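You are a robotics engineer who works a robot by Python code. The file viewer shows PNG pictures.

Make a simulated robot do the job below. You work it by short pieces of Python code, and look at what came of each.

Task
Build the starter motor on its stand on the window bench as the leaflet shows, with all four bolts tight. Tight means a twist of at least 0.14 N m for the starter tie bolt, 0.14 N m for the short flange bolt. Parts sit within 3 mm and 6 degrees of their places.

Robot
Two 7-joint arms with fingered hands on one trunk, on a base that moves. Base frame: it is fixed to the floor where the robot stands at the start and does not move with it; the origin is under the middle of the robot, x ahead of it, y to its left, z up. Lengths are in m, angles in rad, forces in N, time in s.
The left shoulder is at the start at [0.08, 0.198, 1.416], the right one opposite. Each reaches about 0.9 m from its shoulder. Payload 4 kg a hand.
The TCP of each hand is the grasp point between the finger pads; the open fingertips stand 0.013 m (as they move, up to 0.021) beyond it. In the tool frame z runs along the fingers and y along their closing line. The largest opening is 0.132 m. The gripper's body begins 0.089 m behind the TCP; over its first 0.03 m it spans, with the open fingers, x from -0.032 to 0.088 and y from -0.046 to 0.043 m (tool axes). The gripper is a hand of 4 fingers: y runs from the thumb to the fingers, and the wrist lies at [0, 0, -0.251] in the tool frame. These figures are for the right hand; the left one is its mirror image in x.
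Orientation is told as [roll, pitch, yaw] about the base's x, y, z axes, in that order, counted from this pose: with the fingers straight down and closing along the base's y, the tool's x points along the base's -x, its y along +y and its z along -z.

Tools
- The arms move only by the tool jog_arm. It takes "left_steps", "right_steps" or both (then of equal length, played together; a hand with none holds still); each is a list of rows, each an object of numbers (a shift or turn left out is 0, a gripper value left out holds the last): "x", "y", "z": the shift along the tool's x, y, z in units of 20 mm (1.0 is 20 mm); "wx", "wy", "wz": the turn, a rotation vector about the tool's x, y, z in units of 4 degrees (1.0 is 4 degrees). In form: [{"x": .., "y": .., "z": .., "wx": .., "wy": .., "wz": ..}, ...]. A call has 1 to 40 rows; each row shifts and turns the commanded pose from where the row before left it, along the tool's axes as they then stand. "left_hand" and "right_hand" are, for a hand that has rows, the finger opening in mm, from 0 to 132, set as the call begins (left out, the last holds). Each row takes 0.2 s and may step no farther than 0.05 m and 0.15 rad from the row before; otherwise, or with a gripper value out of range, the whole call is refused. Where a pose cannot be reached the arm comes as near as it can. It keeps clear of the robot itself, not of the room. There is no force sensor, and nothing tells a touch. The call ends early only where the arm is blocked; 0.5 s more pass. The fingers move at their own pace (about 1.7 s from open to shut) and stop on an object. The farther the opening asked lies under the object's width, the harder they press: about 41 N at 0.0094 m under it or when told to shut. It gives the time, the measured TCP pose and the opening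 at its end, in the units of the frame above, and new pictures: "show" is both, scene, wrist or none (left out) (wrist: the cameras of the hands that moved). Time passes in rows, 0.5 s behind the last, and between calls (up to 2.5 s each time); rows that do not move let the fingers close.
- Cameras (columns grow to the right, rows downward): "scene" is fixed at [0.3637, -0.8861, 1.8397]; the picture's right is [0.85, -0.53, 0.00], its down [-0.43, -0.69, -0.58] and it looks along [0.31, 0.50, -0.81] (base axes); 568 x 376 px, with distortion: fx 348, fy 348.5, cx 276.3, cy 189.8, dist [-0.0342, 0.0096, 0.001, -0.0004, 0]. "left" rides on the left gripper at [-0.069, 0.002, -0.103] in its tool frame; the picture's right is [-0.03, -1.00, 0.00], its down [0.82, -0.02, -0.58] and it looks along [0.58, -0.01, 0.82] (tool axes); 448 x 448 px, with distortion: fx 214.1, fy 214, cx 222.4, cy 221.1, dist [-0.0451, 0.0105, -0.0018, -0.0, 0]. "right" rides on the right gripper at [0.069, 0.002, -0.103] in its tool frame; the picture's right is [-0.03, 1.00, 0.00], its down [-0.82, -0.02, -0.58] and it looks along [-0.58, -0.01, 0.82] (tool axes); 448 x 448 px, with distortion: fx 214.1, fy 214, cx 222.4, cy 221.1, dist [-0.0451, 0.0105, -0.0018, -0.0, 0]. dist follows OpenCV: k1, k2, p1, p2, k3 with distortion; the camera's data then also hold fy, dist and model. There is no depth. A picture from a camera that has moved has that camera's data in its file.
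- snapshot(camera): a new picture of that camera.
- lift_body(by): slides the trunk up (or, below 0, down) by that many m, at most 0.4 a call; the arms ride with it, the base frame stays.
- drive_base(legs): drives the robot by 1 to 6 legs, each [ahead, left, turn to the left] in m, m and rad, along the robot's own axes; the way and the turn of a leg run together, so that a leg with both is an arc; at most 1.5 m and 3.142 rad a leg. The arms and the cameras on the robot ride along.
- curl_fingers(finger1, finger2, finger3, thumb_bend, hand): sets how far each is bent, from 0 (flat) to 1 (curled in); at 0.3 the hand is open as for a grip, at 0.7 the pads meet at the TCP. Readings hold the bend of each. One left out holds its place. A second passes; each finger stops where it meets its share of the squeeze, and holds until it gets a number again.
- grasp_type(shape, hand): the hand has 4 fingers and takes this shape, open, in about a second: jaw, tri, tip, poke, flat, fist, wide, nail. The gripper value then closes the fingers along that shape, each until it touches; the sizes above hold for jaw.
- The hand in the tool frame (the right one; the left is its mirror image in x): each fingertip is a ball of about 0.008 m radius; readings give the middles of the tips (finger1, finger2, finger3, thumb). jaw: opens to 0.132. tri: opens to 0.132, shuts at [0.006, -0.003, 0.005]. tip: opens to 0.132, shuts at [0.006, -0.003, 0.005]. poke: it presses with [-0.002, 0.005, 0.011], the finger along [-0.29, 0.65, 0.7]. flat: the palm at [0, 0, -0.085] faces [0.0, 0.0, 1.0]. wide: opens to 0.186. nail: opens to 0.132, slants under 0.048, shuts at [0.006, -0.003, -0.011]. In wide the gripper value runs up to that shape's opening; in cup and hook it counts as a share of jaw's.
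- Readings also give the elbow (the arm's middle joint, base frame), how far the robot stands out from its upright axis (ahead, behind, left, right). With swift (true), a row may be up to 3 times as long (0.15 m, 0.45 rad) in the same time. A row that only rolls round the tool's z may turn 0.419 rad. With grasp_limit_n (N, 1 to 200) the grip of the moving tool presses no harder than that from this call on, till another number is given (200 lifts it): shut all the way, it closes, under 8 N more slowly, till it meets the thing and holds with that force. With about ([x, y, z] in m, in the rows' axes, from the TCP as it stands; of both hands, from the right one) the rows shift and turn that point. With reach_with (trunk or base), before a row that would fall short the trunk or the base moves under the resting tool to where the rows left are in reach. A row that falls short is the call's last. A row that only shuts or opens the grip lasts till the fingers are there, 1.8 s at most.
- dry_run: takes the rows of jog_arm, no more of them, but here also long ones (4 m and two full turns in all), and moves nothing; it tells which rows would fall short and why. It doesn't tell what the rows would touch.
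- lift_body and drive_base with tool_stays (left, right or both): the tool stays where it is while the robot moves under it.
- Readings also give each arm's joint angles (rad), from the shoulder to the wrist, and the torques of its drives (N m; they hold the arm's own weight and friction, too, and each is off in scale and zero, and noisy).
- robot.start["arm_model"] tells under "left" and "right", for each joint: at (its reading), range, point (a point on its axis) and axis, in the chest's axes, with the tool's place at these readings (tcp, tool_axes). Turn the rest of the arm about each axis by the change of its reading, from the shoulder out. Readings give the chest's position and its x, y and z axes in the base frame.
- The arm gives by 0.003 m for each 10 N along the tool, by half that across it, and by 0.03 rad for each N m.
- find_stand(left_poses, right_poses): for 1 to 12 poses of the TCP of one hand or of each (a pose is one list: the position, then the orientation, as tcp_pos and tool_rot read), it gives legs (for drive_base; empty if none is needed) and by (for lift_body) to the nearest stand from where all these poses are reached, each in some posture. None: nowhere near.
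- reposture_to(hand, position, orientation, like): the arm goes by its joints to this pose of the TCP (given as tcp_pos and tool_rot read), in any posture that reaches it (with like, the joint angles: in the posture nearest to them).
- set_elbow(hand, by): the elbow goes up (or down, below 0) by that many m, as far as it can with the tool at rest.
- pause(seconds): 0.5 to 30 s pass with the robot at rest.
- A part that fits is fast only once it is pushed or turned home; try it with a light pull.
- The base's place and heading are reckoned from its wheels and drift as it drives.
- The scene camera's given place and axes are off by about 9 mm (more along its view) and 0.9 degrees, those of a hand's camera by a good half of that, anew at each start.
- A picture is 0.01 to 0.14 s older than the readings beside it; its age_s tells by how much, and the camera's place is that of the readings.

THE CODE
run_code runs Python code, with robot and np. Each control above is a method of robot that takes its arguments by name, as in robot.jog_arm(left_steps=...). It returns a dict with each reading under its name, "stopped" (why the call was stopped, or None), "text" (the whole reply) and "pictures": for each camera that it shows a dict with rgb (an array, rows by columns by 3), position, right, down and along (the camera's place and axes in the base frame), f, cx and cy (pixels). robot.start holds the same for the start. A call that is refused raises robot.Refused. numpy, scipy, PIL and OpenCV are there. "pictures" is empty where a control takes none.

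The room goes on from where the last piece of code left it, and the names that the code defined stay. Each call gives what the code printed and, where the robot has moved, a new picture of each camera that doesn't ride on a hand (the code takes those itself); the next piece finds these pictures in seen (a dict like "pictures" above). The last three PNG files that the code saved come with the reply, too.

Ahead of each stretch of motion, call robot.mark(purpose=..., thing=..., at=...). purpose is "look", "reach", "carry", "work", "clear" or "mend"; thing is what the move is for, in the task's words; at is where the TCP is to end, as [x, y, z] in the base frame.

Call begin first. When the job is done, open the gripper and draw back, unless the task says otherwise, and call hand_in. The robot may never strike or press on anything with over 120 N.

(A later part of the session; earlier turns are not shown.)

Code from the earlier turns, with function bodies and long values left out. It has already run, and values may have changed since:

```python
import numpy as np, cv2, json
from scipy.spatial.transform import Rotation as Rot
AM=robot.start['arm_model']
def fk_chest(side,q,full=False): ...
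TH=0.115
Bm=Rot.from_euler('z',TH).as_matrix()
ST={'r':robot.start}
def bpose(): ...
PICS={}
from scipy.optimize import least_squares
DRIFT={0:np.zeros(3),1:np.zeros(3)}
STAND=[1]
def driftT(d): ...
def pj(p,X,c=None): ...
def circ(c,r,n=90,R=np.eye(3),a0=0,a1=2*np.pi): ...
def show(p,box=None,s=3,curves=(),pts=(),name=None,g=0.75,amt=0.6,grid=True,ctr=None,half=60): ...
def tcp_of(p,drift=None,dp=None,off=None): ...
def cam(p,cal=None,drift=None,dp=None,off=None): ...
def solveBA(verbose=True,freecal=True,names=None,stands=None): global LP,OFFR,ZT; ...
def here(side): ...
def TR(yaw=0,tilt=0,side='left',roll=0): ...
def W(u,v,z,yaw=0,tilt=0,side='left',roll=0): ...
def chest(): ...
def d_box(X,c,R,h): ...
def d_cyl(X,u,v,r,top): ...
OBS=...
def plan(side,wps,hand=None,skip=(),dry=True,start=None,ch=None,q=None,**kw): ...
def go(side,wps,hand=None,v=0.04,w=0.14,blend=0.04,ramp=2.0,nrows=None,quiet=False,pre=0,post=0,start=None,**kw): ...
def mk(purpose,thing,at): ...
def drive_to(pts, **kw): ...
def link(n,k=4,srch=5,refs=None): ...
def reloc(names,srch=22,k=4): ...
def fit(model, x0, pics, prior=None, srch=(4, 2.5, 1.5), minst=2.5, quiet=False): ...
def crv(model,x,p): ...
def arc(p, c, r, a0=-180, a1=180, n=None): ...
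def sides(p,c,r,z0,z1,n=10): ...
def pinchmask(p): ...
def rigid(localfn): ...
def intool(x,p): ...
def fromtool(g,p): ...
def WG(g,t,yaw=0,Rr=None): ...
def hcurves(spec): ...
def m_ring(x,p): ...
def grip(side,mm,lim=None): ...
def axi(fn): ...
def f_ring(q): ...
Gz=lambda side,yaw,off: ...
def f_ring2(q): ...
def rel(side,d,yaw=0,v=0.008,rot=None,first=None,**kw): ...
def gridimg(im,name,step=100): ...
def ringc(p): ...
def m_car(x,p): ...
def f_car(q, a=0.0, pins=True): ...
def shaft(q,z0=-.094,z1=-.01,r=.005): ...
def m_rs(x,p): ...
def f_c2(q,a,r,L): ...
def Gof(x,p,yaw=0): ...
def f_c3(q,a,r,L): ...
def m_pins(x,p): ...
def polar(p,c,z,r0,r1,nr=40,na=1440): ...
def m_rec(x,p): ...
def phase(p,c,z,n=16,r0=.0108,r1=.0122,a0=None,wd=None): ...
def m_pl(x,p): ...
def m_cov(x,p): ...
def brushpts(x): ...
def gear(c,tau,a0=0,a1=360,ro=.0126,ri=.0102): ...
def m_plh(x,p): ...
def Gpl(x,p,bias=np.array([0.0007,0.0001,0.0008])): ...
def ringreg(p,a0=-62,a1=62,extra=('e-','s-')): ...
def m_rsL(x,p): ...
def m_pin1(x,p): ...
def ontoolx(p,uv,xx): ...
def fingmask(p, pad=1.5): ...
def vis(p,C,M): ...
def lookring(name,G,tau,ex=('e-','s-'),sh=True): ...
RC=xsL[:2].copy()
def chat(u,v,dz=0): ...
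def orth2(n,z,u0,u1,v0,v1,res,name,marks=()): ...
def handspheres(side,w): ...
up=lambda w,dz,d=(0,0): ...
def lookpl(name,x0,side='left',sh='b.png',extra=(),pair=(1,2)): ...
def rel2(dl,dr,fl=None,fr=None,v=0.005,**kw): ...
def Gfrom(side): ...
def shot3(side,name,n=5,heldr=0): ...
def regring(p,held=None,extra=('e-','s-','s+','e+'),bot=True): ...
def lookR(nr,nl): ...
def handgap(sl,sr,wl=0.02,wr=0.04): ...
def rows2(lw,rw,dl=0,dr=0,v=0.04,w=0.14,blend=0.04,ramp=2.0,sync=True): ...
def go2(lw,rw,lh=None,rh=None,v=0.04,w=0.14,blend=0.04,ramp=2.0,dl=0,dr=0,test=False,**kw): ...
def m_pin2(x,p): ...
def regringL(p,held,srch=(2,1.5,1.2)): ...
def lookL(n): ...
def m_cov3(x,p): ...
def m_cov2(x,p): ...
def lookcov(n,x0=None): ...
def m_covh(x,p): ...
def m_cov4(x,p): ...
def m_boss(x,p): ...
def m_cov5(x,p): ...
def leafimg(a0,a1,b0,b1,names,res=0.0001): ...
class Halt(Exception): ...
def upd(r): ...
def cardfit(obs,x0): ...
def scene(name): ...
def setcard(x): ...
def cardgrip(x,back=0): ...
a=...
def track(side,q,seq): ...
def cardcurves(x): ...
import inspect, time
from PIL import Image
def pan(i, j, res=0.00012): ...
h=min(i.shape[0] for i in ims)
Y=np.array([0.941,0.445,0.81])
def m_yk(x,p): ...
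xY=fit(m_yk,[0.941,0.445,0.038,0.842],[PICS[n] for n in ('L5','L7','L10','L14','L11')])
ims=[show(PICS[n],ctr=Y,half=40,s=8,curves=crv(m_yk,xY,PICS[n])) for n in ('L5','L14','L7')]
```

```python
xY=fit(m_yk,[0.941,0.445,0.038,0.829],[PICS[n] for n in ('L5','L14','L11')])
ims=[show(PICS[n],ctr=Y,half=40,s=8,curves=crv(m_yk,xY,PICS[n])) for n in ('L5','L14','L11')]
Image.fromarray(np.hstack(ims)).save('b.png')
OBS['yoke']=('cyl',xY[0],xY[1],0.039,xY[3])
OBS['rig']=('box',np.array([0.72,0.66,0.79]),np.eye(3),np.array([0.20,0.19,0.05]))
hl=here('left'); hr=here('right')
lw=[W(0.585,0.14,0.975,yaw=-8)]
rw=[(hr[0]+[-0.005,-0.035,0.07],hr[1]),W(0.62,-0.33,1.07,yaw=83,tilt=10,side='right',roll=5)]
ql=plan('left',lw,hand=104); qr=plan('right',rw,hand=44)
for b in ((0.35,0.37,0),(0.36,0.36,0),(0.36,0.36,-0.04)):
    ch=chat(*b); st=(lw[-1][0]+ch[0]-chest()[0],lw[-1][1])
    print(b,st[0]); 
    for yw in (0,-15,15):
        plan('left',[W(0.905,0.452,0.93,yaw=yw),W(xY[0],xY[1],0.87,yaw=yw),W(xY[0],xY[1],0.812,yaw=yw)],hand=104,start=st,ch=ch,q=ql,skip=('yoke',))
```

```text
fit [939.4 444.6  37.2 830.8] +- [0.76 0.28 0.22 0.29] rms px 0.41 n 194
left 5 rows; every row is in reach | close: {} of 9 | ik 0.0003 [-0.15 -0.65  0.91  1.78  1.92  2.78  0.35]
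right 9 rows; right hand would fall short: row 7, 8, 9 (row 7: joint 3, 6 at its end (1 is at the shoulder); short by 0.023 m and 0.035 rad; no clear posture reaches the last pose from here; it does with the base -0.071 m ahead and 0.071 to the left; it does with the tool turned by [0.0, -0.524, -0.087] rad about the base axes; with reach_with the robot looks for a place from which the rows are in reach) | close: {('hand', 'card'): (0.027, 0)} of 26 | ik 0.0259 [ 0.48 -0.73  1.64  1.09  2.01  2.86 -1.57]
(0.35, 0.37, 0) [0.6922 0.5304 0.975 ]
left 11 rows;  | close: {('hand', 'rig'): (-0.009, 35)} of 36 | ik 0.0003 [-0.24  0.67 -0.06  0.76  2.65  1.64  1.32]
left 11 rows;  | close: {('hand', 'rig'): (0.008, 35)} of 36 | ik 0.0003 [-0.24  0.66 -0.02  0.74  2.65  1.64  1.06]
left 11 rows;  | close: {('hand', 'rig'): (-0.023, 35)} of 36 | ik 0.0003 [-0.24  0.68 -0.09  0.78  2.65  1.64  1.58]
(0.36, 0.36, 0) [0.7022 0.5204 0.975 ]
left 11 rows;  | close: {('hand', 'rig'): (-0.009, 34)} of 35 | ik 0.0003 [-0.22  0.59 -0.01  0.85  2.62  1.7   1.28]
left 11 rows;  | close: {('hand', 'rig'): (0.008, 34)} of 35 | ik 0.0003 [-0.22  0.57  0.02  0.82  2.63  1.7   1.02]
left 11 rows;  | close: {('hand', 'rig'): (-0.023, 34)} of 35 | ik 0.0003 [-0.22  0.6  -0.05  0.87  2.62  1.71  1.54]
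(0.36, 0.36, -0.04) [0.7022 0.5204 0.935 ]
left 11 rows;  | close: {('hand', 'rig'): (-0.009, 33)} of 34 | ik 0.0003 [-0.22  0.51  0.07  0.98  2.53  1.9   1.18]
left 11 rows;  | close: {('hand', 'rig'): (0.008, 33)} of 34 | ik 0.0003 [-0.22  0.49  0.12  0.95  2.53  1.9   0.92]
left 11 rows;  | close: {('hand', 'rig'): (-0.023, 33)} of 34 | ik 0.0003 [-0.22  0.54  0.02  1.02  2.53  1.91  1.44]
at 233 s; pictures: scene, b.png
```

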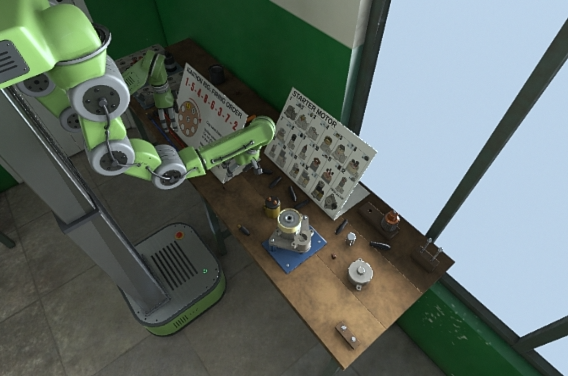

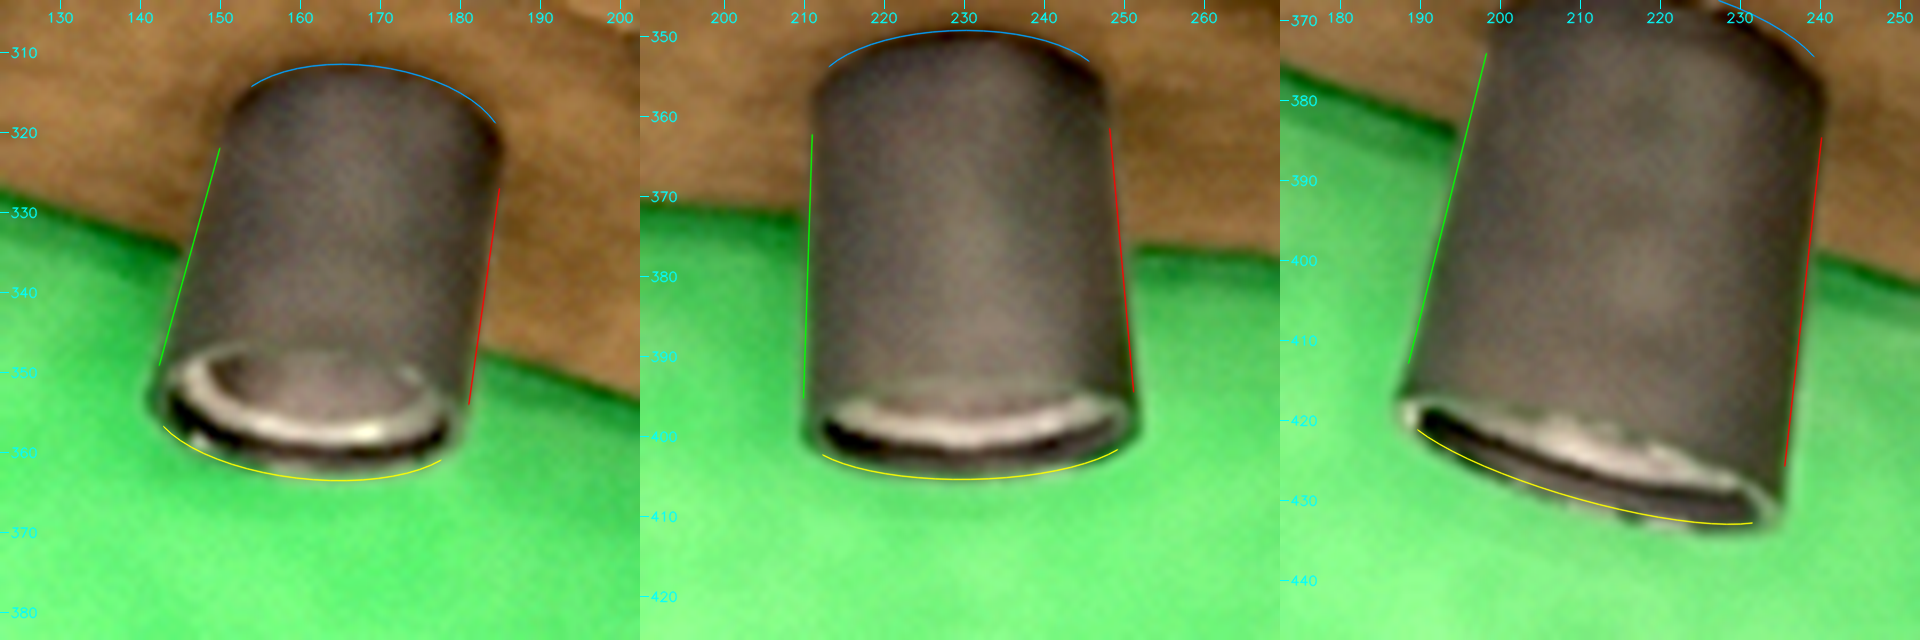

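```python
def feas(side,P,R,q0=None,n=6,seed=0,marg=0.03):
    rg=np.array(AM[side]['range']); rs=np.random.RandomState(seed); best=None
    q0=np.array(ST['r'][side+'_joint angles']) if q0 is None else q0
    def f(q):
        p,r=fk_chest(side,q); return np.r_[P-p,0.25*Rot.from_matrix(R@r.T).as_rotvec()]
    for k in range(n):
        qi=np.clip(q0+(0 if k==0 else rs.randn(7)*0.4),rg[:,0]+marg+1e-3,rg[:,1]-marg-1e-3)
        so=least_squares(f,qi,bounds=(rg[:,0]+marg,rg[:,1]-marg),max_nfev=40); e=np.linalg.norm(so.fun)
        if best is None or e<best[0]: best=(e,so.x)
        if e<5e-4: break
    return best
print(AM['right']['range'])
t0=time.time()
for z in (1.0,1.10):
    print('z',z,'(chest 1.425) rows: du from base; cols: dv from base')
    dvs=np.arange(0.1,-0.61,-0.1); print('     ',dvs.round(1))
    for du in (0.30,0.36,0.42,0.48,0.54,0.60):
        print(du,[int(feas('right',np.array([du,dv,z-1.425]),TR(30,0,'right'),n=2)[0]*1000) for dv in dvs])
print(time.time()-t0)
```

```text
[[-1.8675, 1.8675], [-1.15192, 2.16421], [-0.45379, 1.65806], [0.03491, 2.56563], [-2.86234, 2.86234], [-2.86234, 2.86234], [-3.00197, 3.00197]]
z 1.0 (chest 1.425) rows: du from base; cols: dv from base
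      [ 0.1  0.  -0.1 -0.2 -0.3 -0.4 -0.5 -0.6]
0.3 [7, 2, 0, 3, 0, 0, 0, 5]
0.36 [0, 0, 0, 2, 0, 0, 0, 3]
0.42 [0, 3, 7, 0, 0, 5, 0, 22]
0.48 [7, 3, 5, 5, 0, 0, 15, 0]
0.54 [13, 0, 4, 0, 0, 5, 30, 24]
0.6 [0, 9, 18, 0, 22, 0, 25, 26]
z 1.1 (chest 1.425) rows: du from base; cols: dv from base
      [ 0.1  0.  -0.1 -0.2 -0.3 -0.4 -0.5 -0.6]
0.3 [3, 14, 16, 26, 15, 14, 1, 10]
0.36 [0, 10, 14, 14, 14, 9, 0, 1]
0.42 [3, 0, 7, 10, 7, 0, 0, 0]
0.48 [0, 2, 0, 0, 1, 0, 0, 0]
0.54 [19, 4, 3, 1, 0, 0, 0, 0]
0.6 [2, 2, 0, 6, 0, 0, 0, 10]
55.38337969779968
at 233 s; pictures: none, as the robot has not moved
```

```python
np.set_printoptions(precision=4,suppress=True,linewidth=150)
for s in ('right',):
    m=AM[s]; print(m['at'])
    P,R,pts,ax=fk_chest(s,np.zeros(7),True); print(P,R); print(pts); print(ax)
```

```text
[-0.01082, -0.95208, 1.35891, 1.59331, 2.02319, 2.66477, 0.46304]
[ 0.0799 -0.1974 -0.8922] [[-0.0002  1.      0.0007]
 [ 1.      0.0002 -0.0001]
 [-0.0001  0.0007 -1.    ]]
[[ 0.0791 -0.1973  0.1003]
 [ 0.0792 -0.1973  0.0002]
 [ 0.0793 -0.1973 -0.1678]
 [ 0.1154 -0.1974 -0.3357]
 [ 0.0795 -0.1973 -0.4334]
 [ 0.0797 -0.1974 -0.6409]
 [ 0.0798 -0.1974 -0.7109]]
[[ 0.0006 -0.0001 -1.    ]
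 [ 0.0001 -1.      0.0001]
 [ 0.0001 -1.      0.0001]
 [ 0.0001 -1.      0.0001]
 [ 0.0006 -0.     -1.    ]
 [ 0.0006 -0.866  -0.5001]
 [ 0.0007 -0.0001 -1.    ]]
at 233 s; pictures: none, as the robot has not moved
```

```python
Rz_=lambda a: Rot.from_euler('z',a).as_matrix()
def basepose():
    Rz,t=driftT(DRIFT[STAND[0]]); b=bpose(); P=Bm.T@(Rz@np.array([b[0],b[1],0])+t); return np.array([P[0],P[1],b[2]+DRIFT[STAND[0]][2]-TH])
def chat3(u,v,h=0,dz=0):
    C,CR=chest(); R=Rz_(h); return (np.array([u,v,C[2]+dz])+R@[0.005,0.003,0],R)
def ride(w,b1,b0=None,dz=0):
    b0=basepose() if b0 is None else b0; R=Rz_(b1[2]-b0[2]); return (R@(w[0]-[b0[0],b0[1],0])+[b1[0],b1[1],dz],R@w[1])
def arcpath(b0,b1,n=20):
    a=b1[2]-b0[2]; d=Rz_(-b0[2])[:2,:2]@(np.array(b1[:2])-b0[:2]); V=lambda a:(np.eye(2) if abs(a)<1e-5 else np.array([[np.sin(a)/a,-(1-np.cos(a))/a],[(1-np.cos(a))/a,np.sin(a)/a]]))
    d=np.linalg.solve(V(a),d); return [np.r_[b0[:2]+Rz_(b0[2])[:2,:2]@V(a*t)@d*t,b0[2]+a*t] for t in np.linspace(0,1,n)]
LEGS=[(0.55,-0.87),(0.55,-0.02),(0.55,0.80)]
def simdrive(pts,poses=None,qs=None,ws=None,b0=None,held=None,lim=0.05):
    b0=basepose() if b0 is None else np.array(b0); poses=poses or {}; qs=qs or {}; ws=ws or {}; held=held or {}; S={}
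    C,CR=chat3(*b0)
    for s in ('left','right'):
        P,R=poses.get(s) or here(s); q=qs.get(s,np.array(ST['r'][s+'_joint angles'])); H=handspheres(s,ws.get(s,ST['r'][s+'_grip_width']))
        if s in held: H=np.r_[H,held[s]]
        pp=fk_chest(s,q,True)[2]@CR.T+C
        S[s]=np.r_[np.c_[H[:,:3]@R.T+P,H[:,3]],[np.r_[pp[a]+(pp[b]-pp[a])*t,.06] for a,b in ((2,3),(3,4),(4,5)) for t in np.linspace(0,1,5)]]
    best={}; f=b0; path=[]
    for p in pts:
        p=np.r_[p,0][:3]; path+=arcpath(f,p); f=p
    for i,b in enumerate(path):
        R=Rz_(b[2]-b0[2])
        for s in S:
            X=(S[s][:,:3]-[b0[0],b0[1],0])@R.T+[b[0],b[1],0]
            for n,o in OBS.items():
                d=((d_box(X,*o[1:]) if o[0]=='box' else d_cyl(X,*o[1:]))-S[s][:,3]).min()
                if d<best.get((s,n),(lim,))[0]: best[(s,n)]=(round(float(d),3),i)
        for L in LEGS:
            l=np.abs(Rz_(-b[2])[:2,:2]@(np.array(L)-b[:2])); d=np.linalg.norm(np.maximum(l-0.195,0))-0.08-0.02
            if d<best.get(L,(lim,))[0]: best[L]=(round(float(d),3),i)
    print('drive clear:',best,'of',len(path)); return best
print(basepose())
bA=np.array([0.265,0.25,np.radians(-30)])
lw=[W(0.555,0.26,0.935,yaw=-8),W(0.55,0.39,0.955,yaw=14)]
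rw=[(hr[0]+[-0.015,-0.02,0.035],hr[1]),W(0.565,-0.235,0.95,yaw=83,tilt=10,side='right',roll=4)]
ql=plan('left',lw,hand=104); qr=plan('right',rw,hand=44)
simdrive([bA],{'left':lw[-1],'right':rw[-1]},{'left':ql,'right':qr},{'left':0.104})
st=ride(lw[-1],bA); print(st[0],ride(rw[-1],bA)[0])
plan('left',[W(0.905,0.448,0.93,yaw=-16),W(xY[0],xY[1],0.87,yaw=-16),W(xY[0],xY[1],0.812,yaw=-16)],hand=104,start=st,ch=chat3(*bA),q=ql,skip=('yoke',))
```

```text
[ 0.2398 -0.0238  0.0055]
left 8 rows; every row is in reach | close: {} of 23 | ik 0.0002 [ 0.75 -0.49  0.86  1.61  2.05  2.63 -0.03]
right 6 rows; every row is in reach | close: {('hand', 'card'): (0.027, 0)} of 13 | ik 0.0003 [ 0.25 -0.78  1.03  1.65  2.24  2.62 -1.14]
drive clear: {(0.55, -0.02): (0.015, 0)} of 20
[0.7417 0.4506 0.955 ] [ 0.4392 -0.0965  0.95  ]
left 10 rows;  | close: {('hand', 'rig'): (0.009, 28)} of 29 | ik 0.0003 [0.65 0.52 0.09 0.82 2.62 1.71 0.64]
at 233 s; pictures: scene
```

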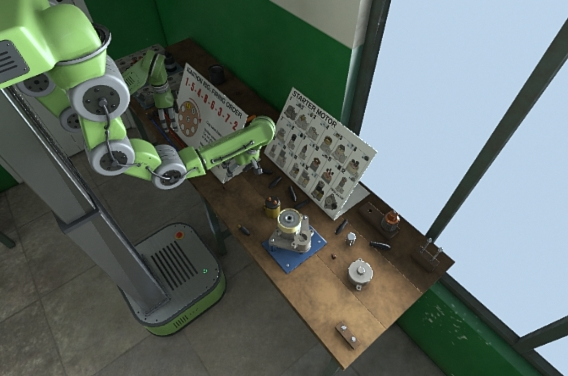

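```python
rw=[(hr[0]+[-0.005,-0.02,0.03],hr[1]),W(0.615,-0.265,0.945,yaw=83,tilt=14,side='right',roll=8)]
qr=plan('right',rw,hand=44)
bb=simdrive([bA],{'left':lw[-1],'right':rw[-1]},{'left':ql,'right':qr},{'left':0.104})
if qr[1]>-0.65:
    mk('reach','yoke',[xY[0],xY[1],0.812])
    r=go2(lw,rw,lh=104,v=0.045,blend=0.05)
    print(r is not None)
    simdrive([bA])
```

```text
right 6 rows; every row is in reach | close: {('hand', 'card'): (0.028, 0)} of 13 | ik 0.0003 [ 0.34 -0.55  1.11  1.28  2.2   2.72 -1.32]
drive clear: {(0.55, -0.02): (0.015, 0)} of 20
left 8 rows; at [0.5477 0.3915 0.9567] err mm [-2.3  1.5  1.7] deg [ 0.12  0.21 -0.24] grip 0.1009 q [0.756, -0.464, 0.812, 1.62, 2.087, 2.583, -0.005] t 234.7
right 8 rows; at [ 0.6154 -0.2669  0.9464] err mm [ 0.4 -1.9  1.4] deg [-0.05 -0.   -0.09] grip 0.0433 q [0.346, -0.541, 1.073, 1.283, 2.257, 2.656, -1.269] t 234.7
True
drive clear: {(0.55, -0.02): (0.015, 0)} of 20
at 235 s; pictures: scene
```

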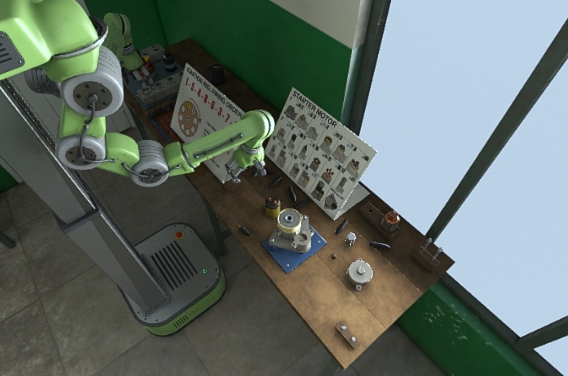

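```python
p=shot3('left','L79'); q_=shot3('right','R52')
drive_to([tuple(bA)])
print(basepose())
p=shot3('left','L80'); q_=shot3('right','R53')
print(here('left')[0],here('right')[0])
show(PICS['L80'],s=2.5,name='a.png',curves=crv(m_yk,xY,PICS['L80']))
show(PICS['R53'],s=2,name='b.png')
```

```text
stand 7 chest [0.2653 0.2421 1.4204] heading -0.414
[ 0.2671  0.2436 -0.5275]
[0.7371 0.4412 0.9574] [ 0.4585 -0.1587  0.945 ]
a.png L80 box (0, 0, 448, 448) s 2.5
b.png R53 box (0, 0, 448, 448) s 2
at 237 s; pictures: scene, a.png, b.png
```

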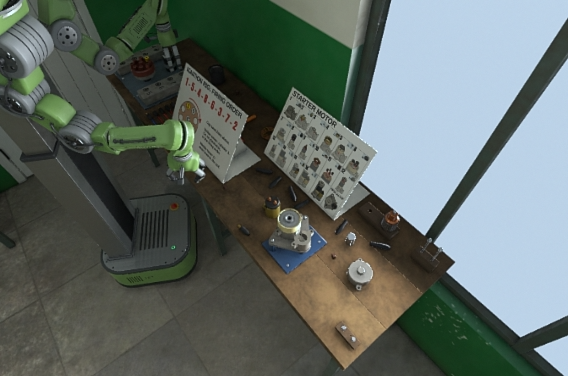

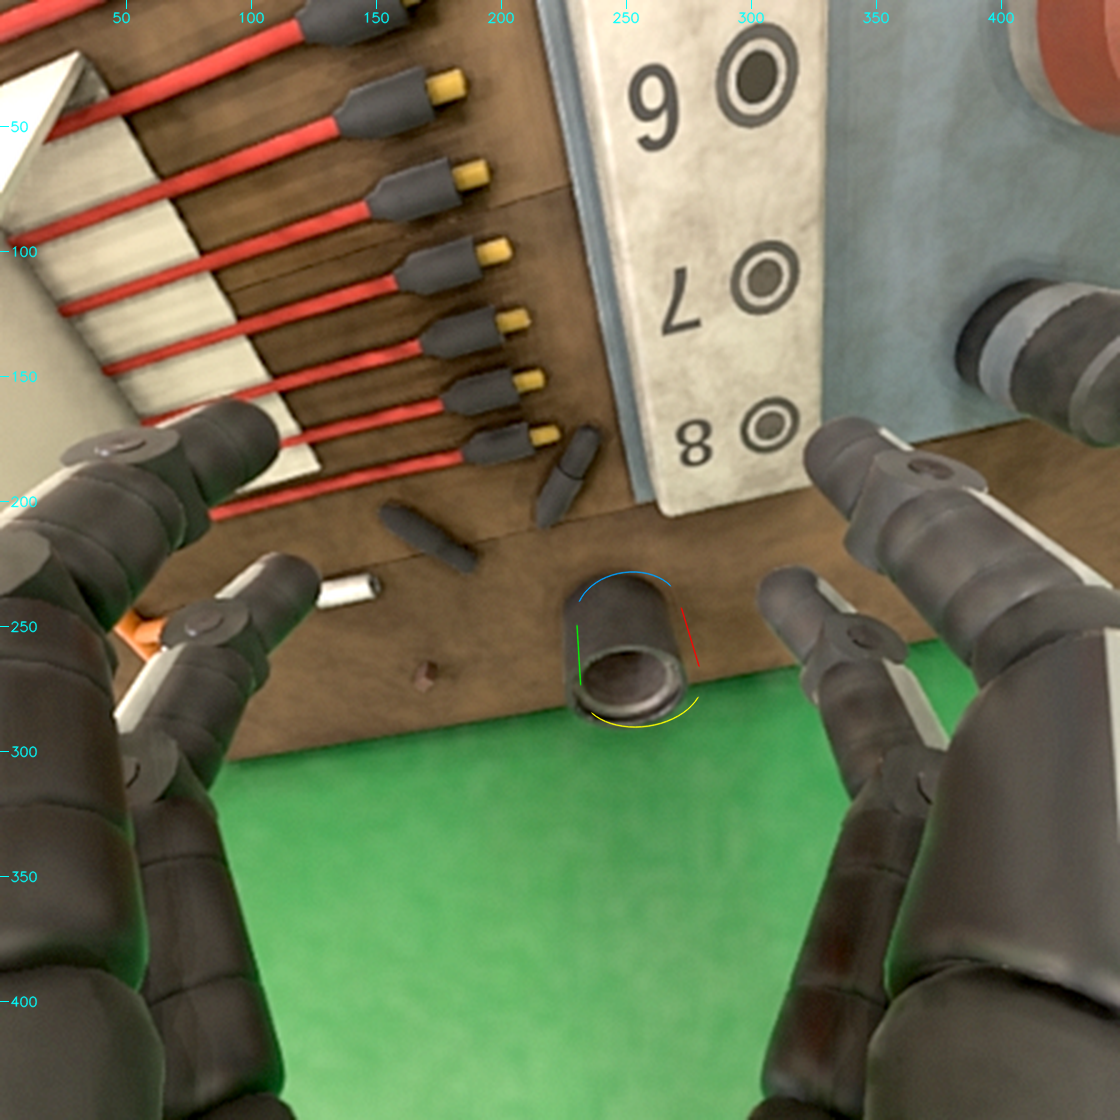

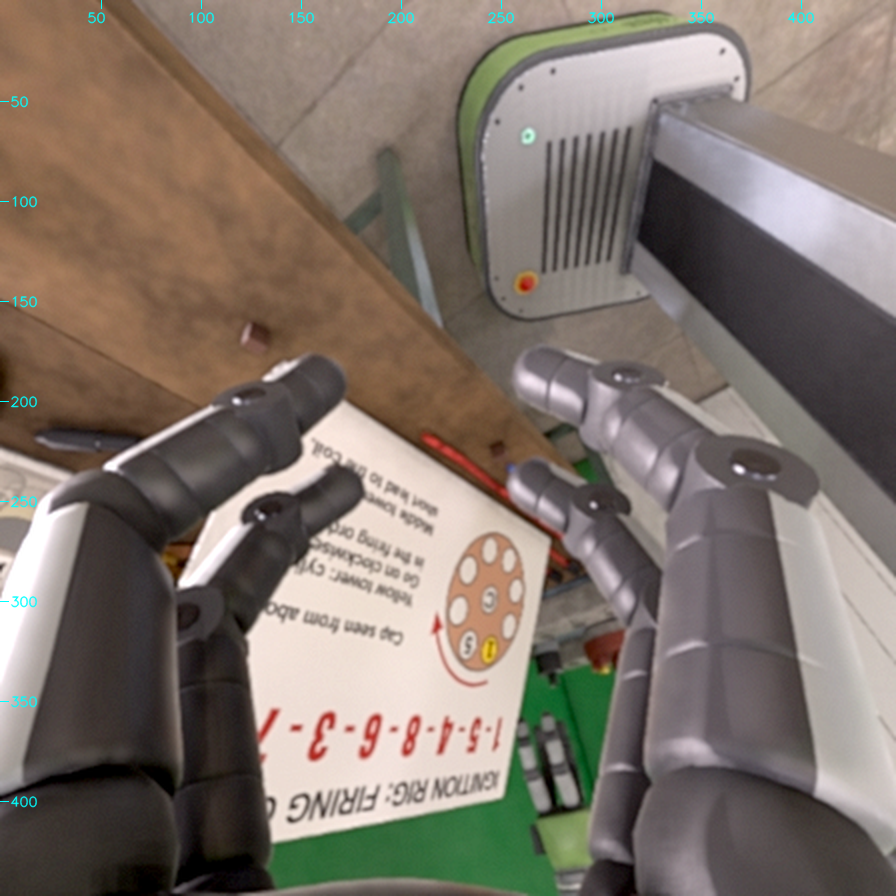

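```python
print(link('L79')); solveBA(1,False,['L79'],[])
reloc(['L80','R53'])
print(DRIFT[7],PICS['L80']['dp'],PICS['R53']['dp'])
x=fit(m_yk,[xY[0],xY[1]-0.004,xY[2],xY[3]],[PICS['L80']],prior=[0.01,0.01,0.0005,0.002],srch=(5,3,2,1.5))
show(PICS['L80'],ctr=[0.92,0.36,0.78],half=80,s=7,name='a.png',curves=crv(m_yk,x,PICS['L80']))
```

```text
[('L52', 0, None), ('R51', 0, None), ('S0', 0, None), ('R46', 0, None)]
L79 [0. 0. 0. 0. 0. 0.]
L80 [('R51', 0, None), ('R46', 0, None), ('S0', 0, None), ('L52', 0, None)]
R53 [('L2', 27, [6.9, 4.4]), ('L3', 18, [7.0, 4.3]), ('L75', 69, [7.5, 4.4]), ('L74', 79, [7.4, 4.4])]
L80 [('R51', 0, None), ('R46', 4, [-0.3, 0.0]), ('S0', 0, None), ('L52', 0, None)]
R53 [('L2', 32, [0.1, 0.0]), ('L3', 31, [-0.0, 0.0]), ('L74', 89, [0.0, -0.0]), ('L75', 77, [0.0, 0.0])]
drift 7 [ 9.6  5.2 14.8]
L80 [-0.  -0.  -0.  -0.   0.1 -0. ]
R53 [ 0.   0.   0.5 -0.  -0.6  0. ]
[0.0096 0.0052 0.0148] [-0.     -0.     -0.     -0.      0.0001 -0.    ] [ 0.      0.      0.0005 -0.     -0.0006  0.    ]
fit [934.7 444.5  36.7 827.2] +- [0.69 0.29 0.31 0.78] rms px 0.26 n 65
a.png L80 box (117, 175, 277, 335) s 7
at 237 s; pictures: a.png
```

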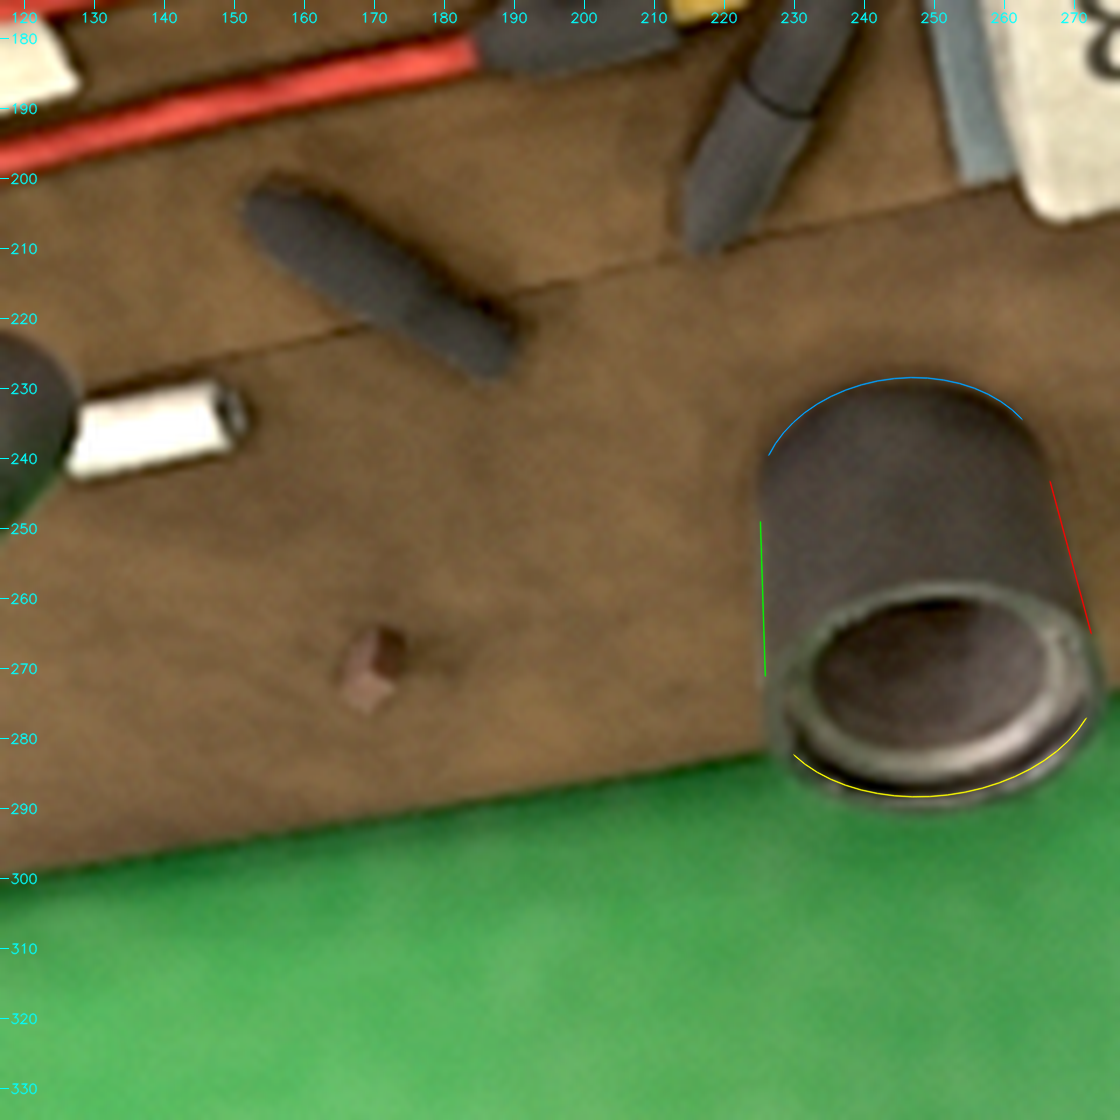

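```python
OBS['rig']=('box',np.array([0.70,0.66,0.79]),np.eye(3),np.array([0.185,0.18,0.05]))
wp=[W(0.90,0.445,0.915,yaw=-15),W(0.934,0.4445,0.868,yaw=-15)]
plan('left',wp,hand=104)
mk('reach','yoke',[0.940,0.4445,0.812])
go('left',wp,hand=104,v=0.04,blend=0.04)
```

```text
left 8 rows; every row is in reach | close: {} of 23 | ik 0.0003 [0.65 0.44 0.21 0.92 2.53 1.91 0.56]
left 8 rows; at [0.9355 0.447  0.8681] err mm [1.5 2.5 0.1] deg [-0.21  0.16 -0.05] grip 0.1009 q [0.66, 0.435, 0.208, 0.934, 2.525, 1.92, 0.546] t 238.9
at 239 s; pictures: scene
```

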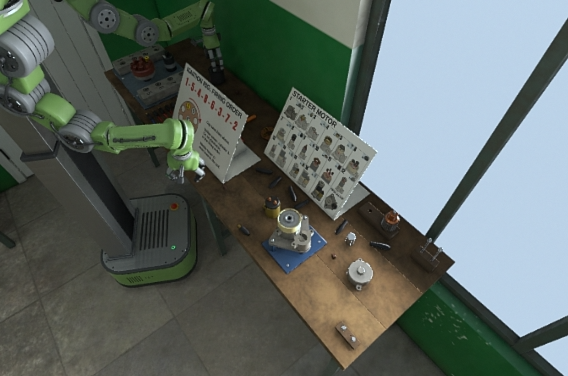

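```python
p=shot3('left','L81')
print(link('L81',refs={'L80','L5','L14'})); 
def m_yk2(x,p):
    c=[x[0],x[1]]; r=x[2]; zt=x[3]; M=fingmask(p)
    C=sides(p,c,r,0.772,zt-0.006,12)+[arc(p,[*c,zt],r,-180,180)]
    return [(k,vis(p,k,M)) for k in C]
show(p,s=2.5,name='a.png',curves=[circ([0.940,0.4445,0.832],0.038),circ([0.940,0.4445,0.76],0.038)])
```

```text
[('L80', 31, [-0.9, -0.1]), ('L5', 24, [0.9, -1.6])]
a.png L81 box (0, 0, 448, 448) s 2.5
at 239 s; pictures: a.png
```

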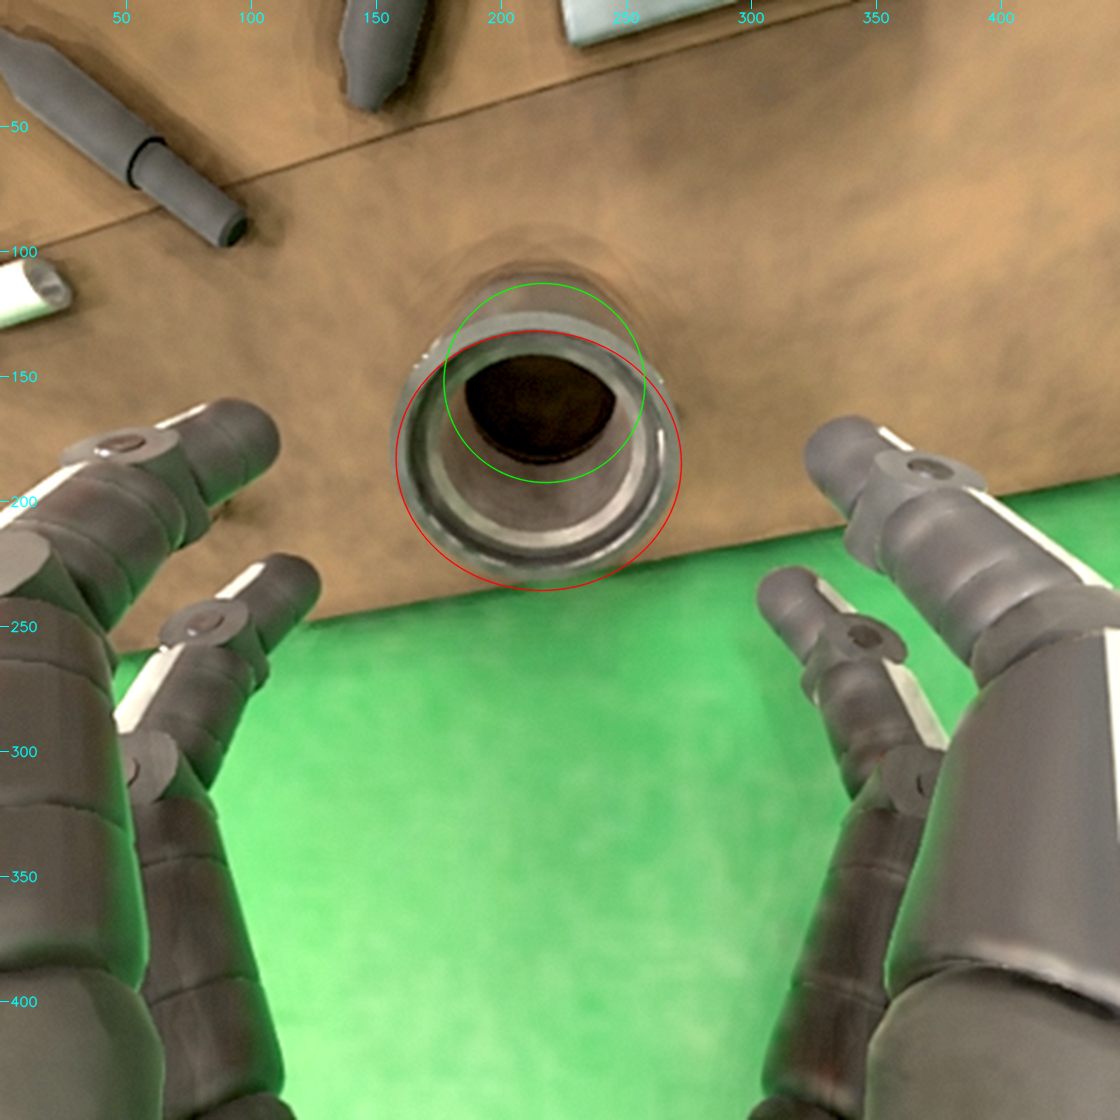

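```python
solveBA(1,False,['L81','L80'],[])
x=fit(m_yk2,[0.9355,0.4445,0.038,0.832],[PICS['L81'],PICS['L80']],prior=[0.01,0.01,0.001,0.003],srch=(3,2,1.5))
xY=x
a=show(PICS['L81'],ctr=[0.935,0.4445,0.82],half=75,s=6,curves=crv(m_yk2,x,PICS['L81']))
b=show(PICS['L80'],ctr=[0.935,0.4445,0.81],half=45,s=10,curves=crv(m_yk2,x,PICS['L80']))
Image.fromarray(np.hstack([a,b])).save('a.png')
show(PICS['L81'],box=(0,95,45,140),s=20,name='b.png',g=1.3)
```

```text
L81 [ 0.9 -1.  -0.7 -1.8 -1.3 -0.5]
L80 [ 0.7 -0.5  0.5 -0.1 -1.6 -1.3]
Traceback (most recent call last):
  File "code278", line 2, in <module>
    x=fit(m_yk2,[0.9355,0.4445,0.038,0.832],[PICS['L81'],PICS['L80']],prior=[0.01,0.01,0.001,0.003],srch=(3,2,1.5))
  File "code34", line 27, in fit
    Ep.append((e,n,w*(1 if m is None else m)))
                   ~^^~~~~~~~~~~~~~~~~~~~~~~
ValueError: setting an array element with a sequence. The requested array has an inhomogeneous shape after 2 dimensions. The detected shape was (2, 12) + inhomogeneous part.
at 239 s; pictures: none, as the robot has not moved
```

```python
def FM(p):
    if '_fm' not in p: p['_fm']=fingmask(p)
    return p['_fm']
def m_yk2(x,p):
    c=[x[0],x[1]]; r=x[2]; zt=x[3]
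    C=sides(p,c,r,0.772,zt-0.006,12)+[arc(p,[*c,zt],r,-180,180)]
    return [vis(p,k,FM(p)) for k in C]
x=fit(m_yk2,[0.9365,0.4435,0.038,0.831],[PICS['L81'],PICS['L80']],prior=[0.01,0.01,0.001,0.003],srch=(3,2,1.5))
xY=x
a=show(PICS['L81'],ctr=[0.935,0.4445,0.82],half=75,s=6,curves=crv(m_yk2,x,PICS['L81']))
b=show(PICS['L80'],ctr=[0.935,0.4445,0.81],half=45,s=10,curves=crv(m_yk2,x,PICS['L80']))
Image.fromarray(np.hstack([a,b])).save('a.png')
show(PICS['L81'],box=(0,95,45,140),s=20,name='b.png',g=1.3)
```

```text
fit [936.6 443.4  38.1 831.4] +- [0.25 0.11 0.15 0.46] rms px 0.29 n 158
b.png L81 box (0, 95, 45, 140) s 20
at 239 s; pictures: a.png, b.png
```

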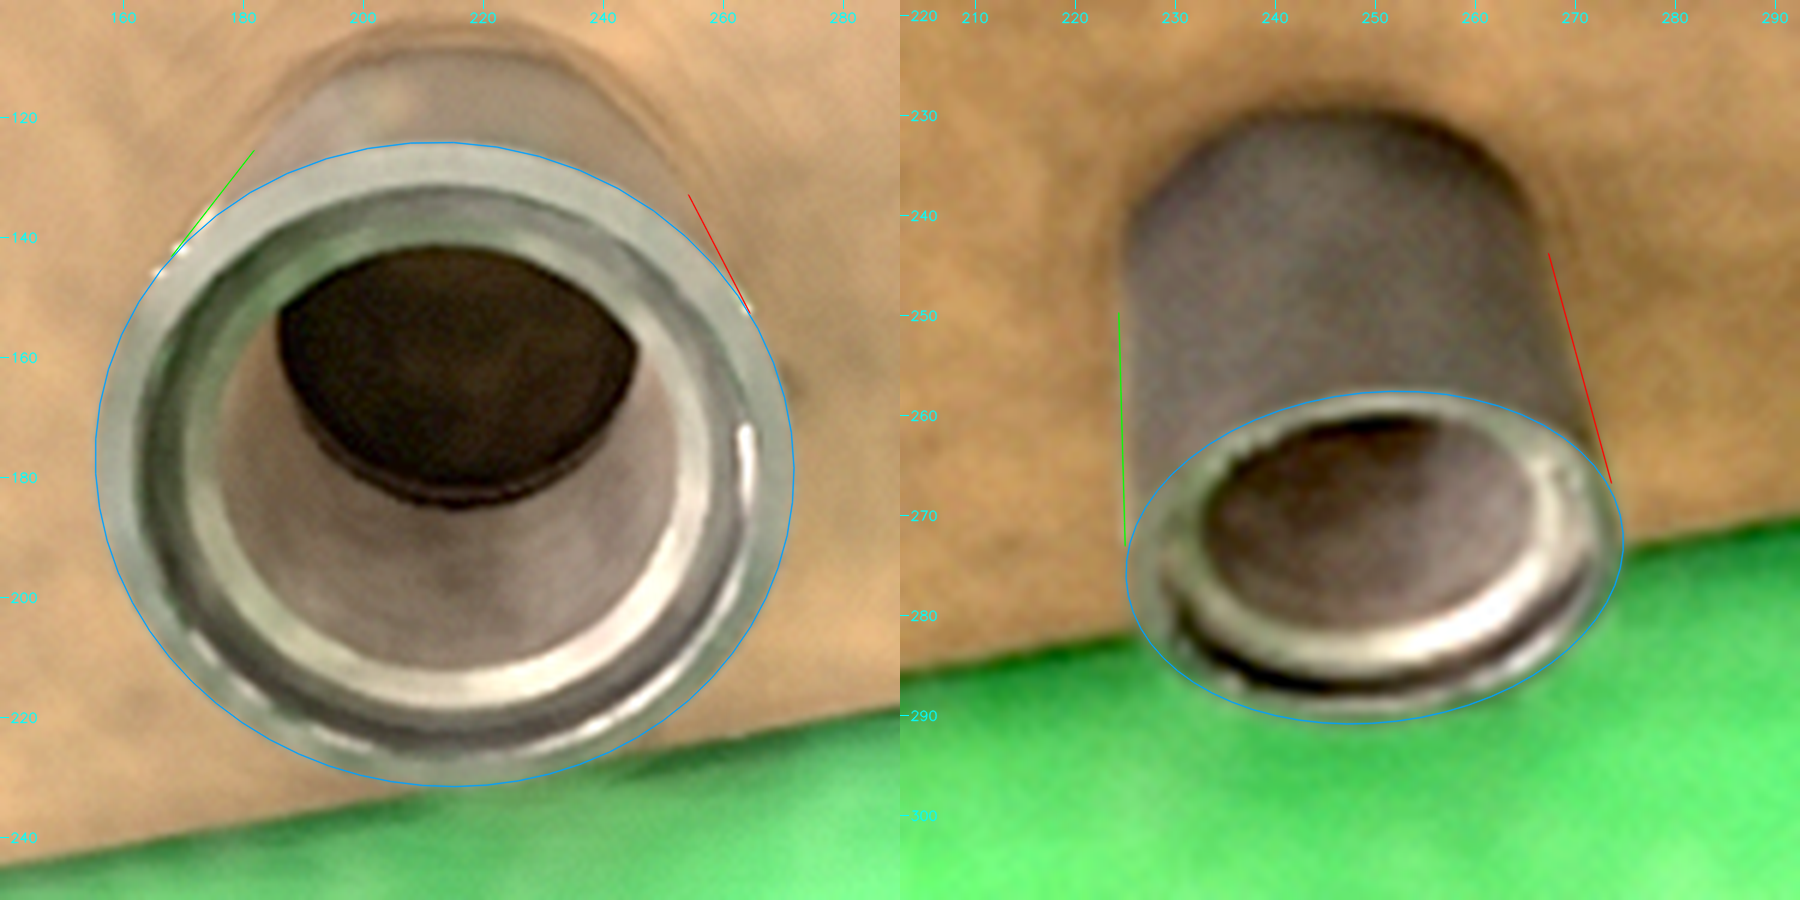

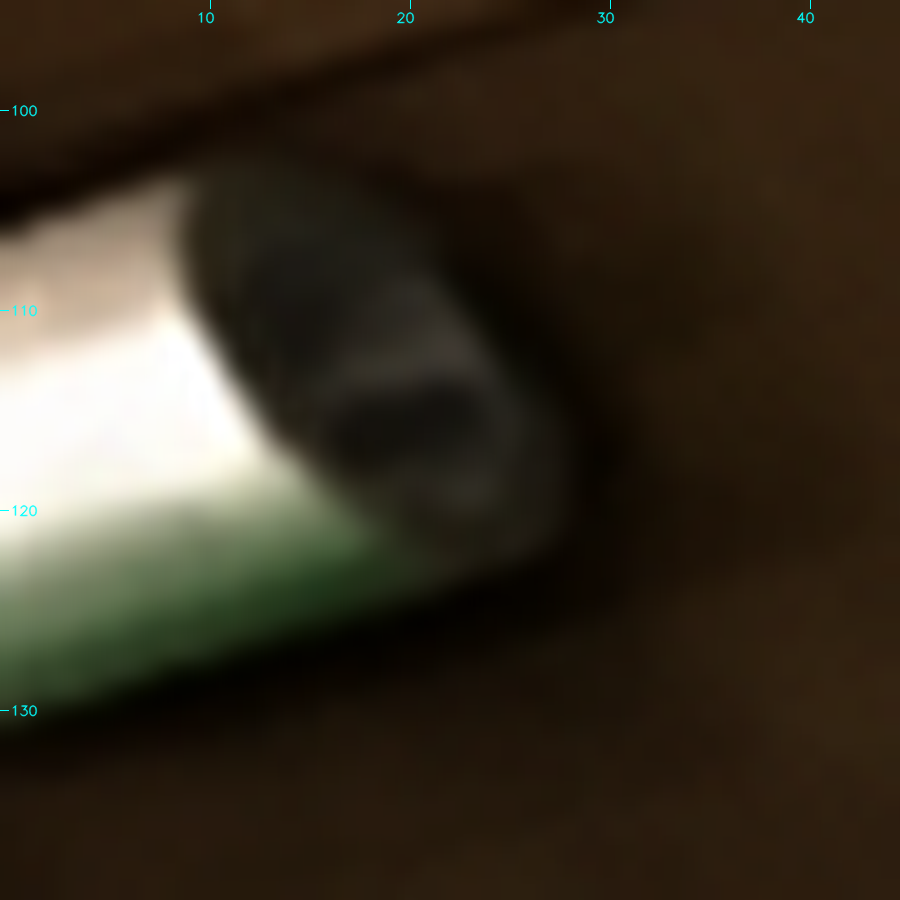

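```python
print(here('left')[0])
wp=[W(xY[0],xY[1],0.845,yaw=-15),W(xY[0],xY[1],0.811,yaw=-15)]
go('left',wp,v=0.02,blend=0.01)
grip('left',0,30)
print(here('left')[0])
```

```text
[0.9363 0.4458 0.8674]
left 5 rows; at [0.9371 0.4453 0.8121] err mm [0.5 1.9 1.1] deg [ 0.23 -0.15 -0.12] grip 0.1009 q [0.651, 0.548, 0.054, 0.771, 2.649, 1.635, 0.684] t 240.8
left tips [[-0.0179, 0.0378, 0.0049], [0.0184, 0.0362, 0.0052], [0.0176, -0.0384, 0.0045], [-0.0187, -0.0384, 0.0054]] bend [0.52, 0.52, 0.52, 0.52] grip 0.0596 t 243.1
[0.9354 0.445  0.8112]
at 243 s; pictures: scene
```

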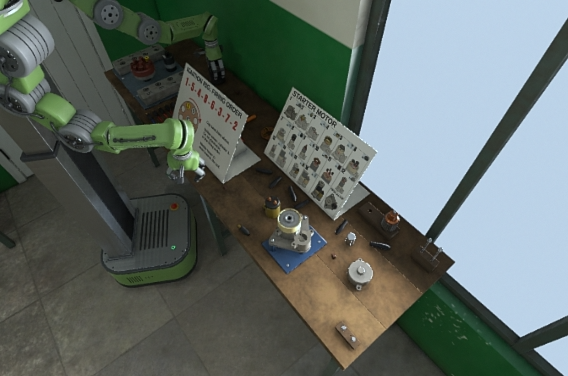

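```python
p=shot3('left','L82'); p['dp']=PICS['L81']['dp'].copy()
x=fit(m_yk2,xY,[p],prior=[0.005,0.005,0.0001,0.0003],srch=(4,2,1.5))
show(p,s=2.5,name='a.png',curves=crv(m_yk2,x,p)+[circ([x[0],x[1],0.76],0.038)])
print(tcp_of(p)); print(ST['r']['left_joint torques'])
```

```text
fit [935.9 444.3  38.2 831.7] +- [0.15 0.1  0.09 0.18] rms px 0.17 n 52
a.png L82 box (0, 0, 448, 448) s 2.5
(array([0.9362, 0.4439, 0.8105]), array([[ 0.9649, -0.2626,  0.0017],
       [-0.2626, -0.9649,  0.002 ],
       [ 0.0011, -0.0024, -1.    ]]))
[0.2, 20.26, 11.38, 4.12, -0.01, 0.12, 0.11]
at 243 s; pictures: a.png
```

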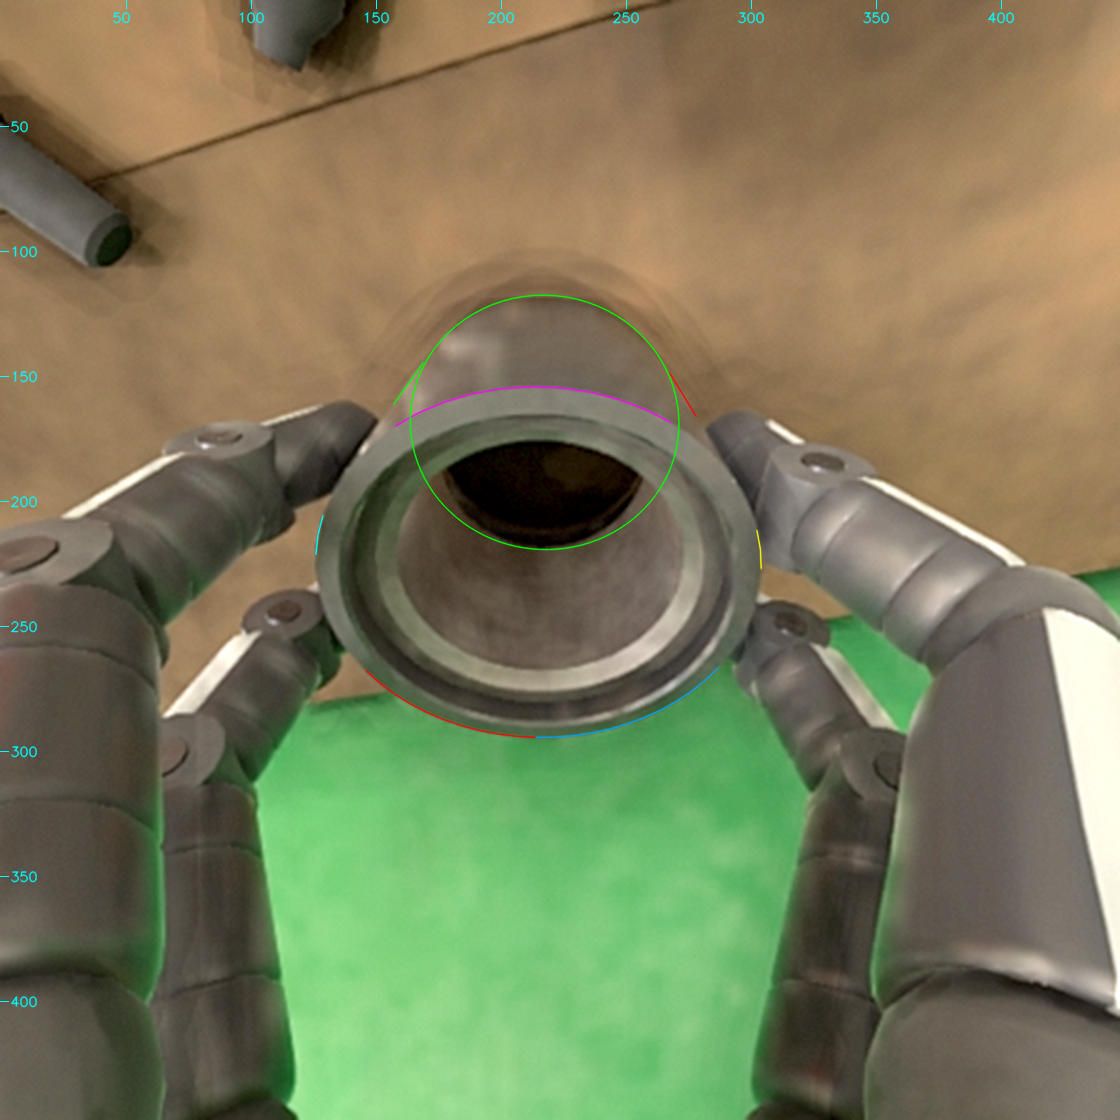

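```python
OBS.pop('yoke',None)
gY=Gof(np.r_[x[0],x[1],x[3],0,0],p); print(gY)
HY=np.array([[0,0,z,0.040] for z in (0.0,0.015)]+[[0.03*np.cos(a),0.03*np.sin(a),0.044,0.009] for a in np.arange(0,6.28,0.52)])
b0=basepose(); print(b0)
Pc=np.r_[b0[:2]+Rz_(b0[2])[:2,:2]@[0.305,0.315],0.995]; print(Pc)
hl=here('left')
wp=[up(hl,0.05),W(0.88,0.435,0.955,yaw=-20),W(*Pc,yaw=-30)]
ql=plan('left',wp)
bB=np.array([0.31,-0.45,0])
route=[(0.232,-0.02,0),(0.238,-0.34,0),tuple(bB)]
simdrive(route,{'left':wp[-1]},{'left':ql},held={'left':HY})
print(ride(wp[-1],bB)[0],ride(here('right'),bB)[0])
```

```text
(array([-0.0003, -0.0004, -0.0212]), array([[ 0.9649, -0.2626,  0.0011],
       [-0.2626, -0.9649, -0.0024],
       [ 0.0017,  0.002 , -1.    ]]))
[ 0.268   0.2441 -0.5122]
[0.6882 0.3692 0.995 ]
left 12 rows; every row is in reach | close: {('hand', 'card'): (0.016, 31)} of 37 | ik 0.0003 [ 0.48 -0.74  1.    1.77  1.94  2.76 -0.12]
drive clear: {('left', 'card'): (0.03, 1), (0.55, -0.02): (0.019, 32), ('right', 'motor'): (0.029, 33)} of 60
[ 0.615 -0.135  0.995] [ 0.6765 -0.699   0.9458]
at 243 s; pictures: scene
```

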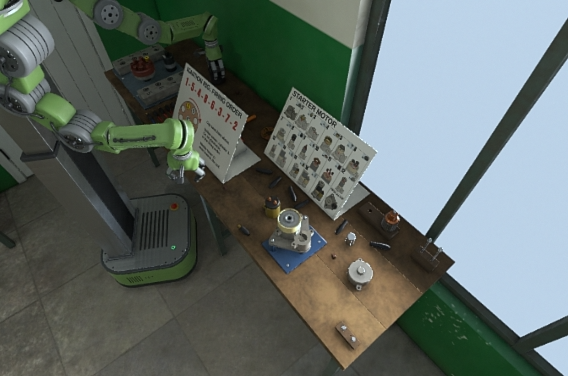

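```python
Pc=np.r_[b0[:2]+Rz_(b0[2])[:2,:2]@[0.305,0.39],0.99]; print(Pc)
wp=[up(hl,0.05),W(0.885,0.443,0.95,yaw=-20),W(*Pc,yaw=-28)]
ql=plan('left',wp)
bb=simdrive(route,{'left':wp[-1]},{'left':ql},held={'left':HY})
if ql[1]>-0.66:
    mk('carry','yoke',[*RC[:2],0.94])
    go('left',wp,v=0.035,blend=0.04,ramp=3)
    p=shot3('left','L83'); xx=fromtool((gY[0],np.eye(3)),p)
    show(p,s=2.5,name='a.png',curves=[circ(xx[:3],0.0382),circ(xx[:3]-[0,0,0.0715],0.0382)])
    print(ST['r']['left_joint torques'],ST['r']['left_fingertips'])
```

```text
[0.725  0.4346 0.99  ]
left 10 rows; every row is in reach | close: {} of 32 | ik 0.0003 [ 0.7  -0.6   1.01  1.61  1.97  2.72 -0.27]
drive clear: {(0.55, -0.02): (0.019, 32), ('right', 'motor'): (0.029, 33), ('left', 'card'): (0.037, 59)} of 60
left 12 rows; at [0.7238 0.4338 0.9915] err mm [-1.2 -0.7  1.5] deg [0.3  0.19 0.48] grip 0.0589 q [0.709, -0.602, 0.986, 1.609, 2.032, 2.649, -0.206] t 246.7
a.png L83 box (0, 0, 448, 448) s 2.5
[-0.27, 8.38, 13.92, 6.58, 0.02, -0.19, 0.07] [[-0.0179, 0.0378, 0.0049], [0.0184, 0.0362, 0.0052], [0.0179, -0.0378, 0.005], [-0.0188, -0.0372, 0.005]]
at 247 s; pictures: scene, a.png
```

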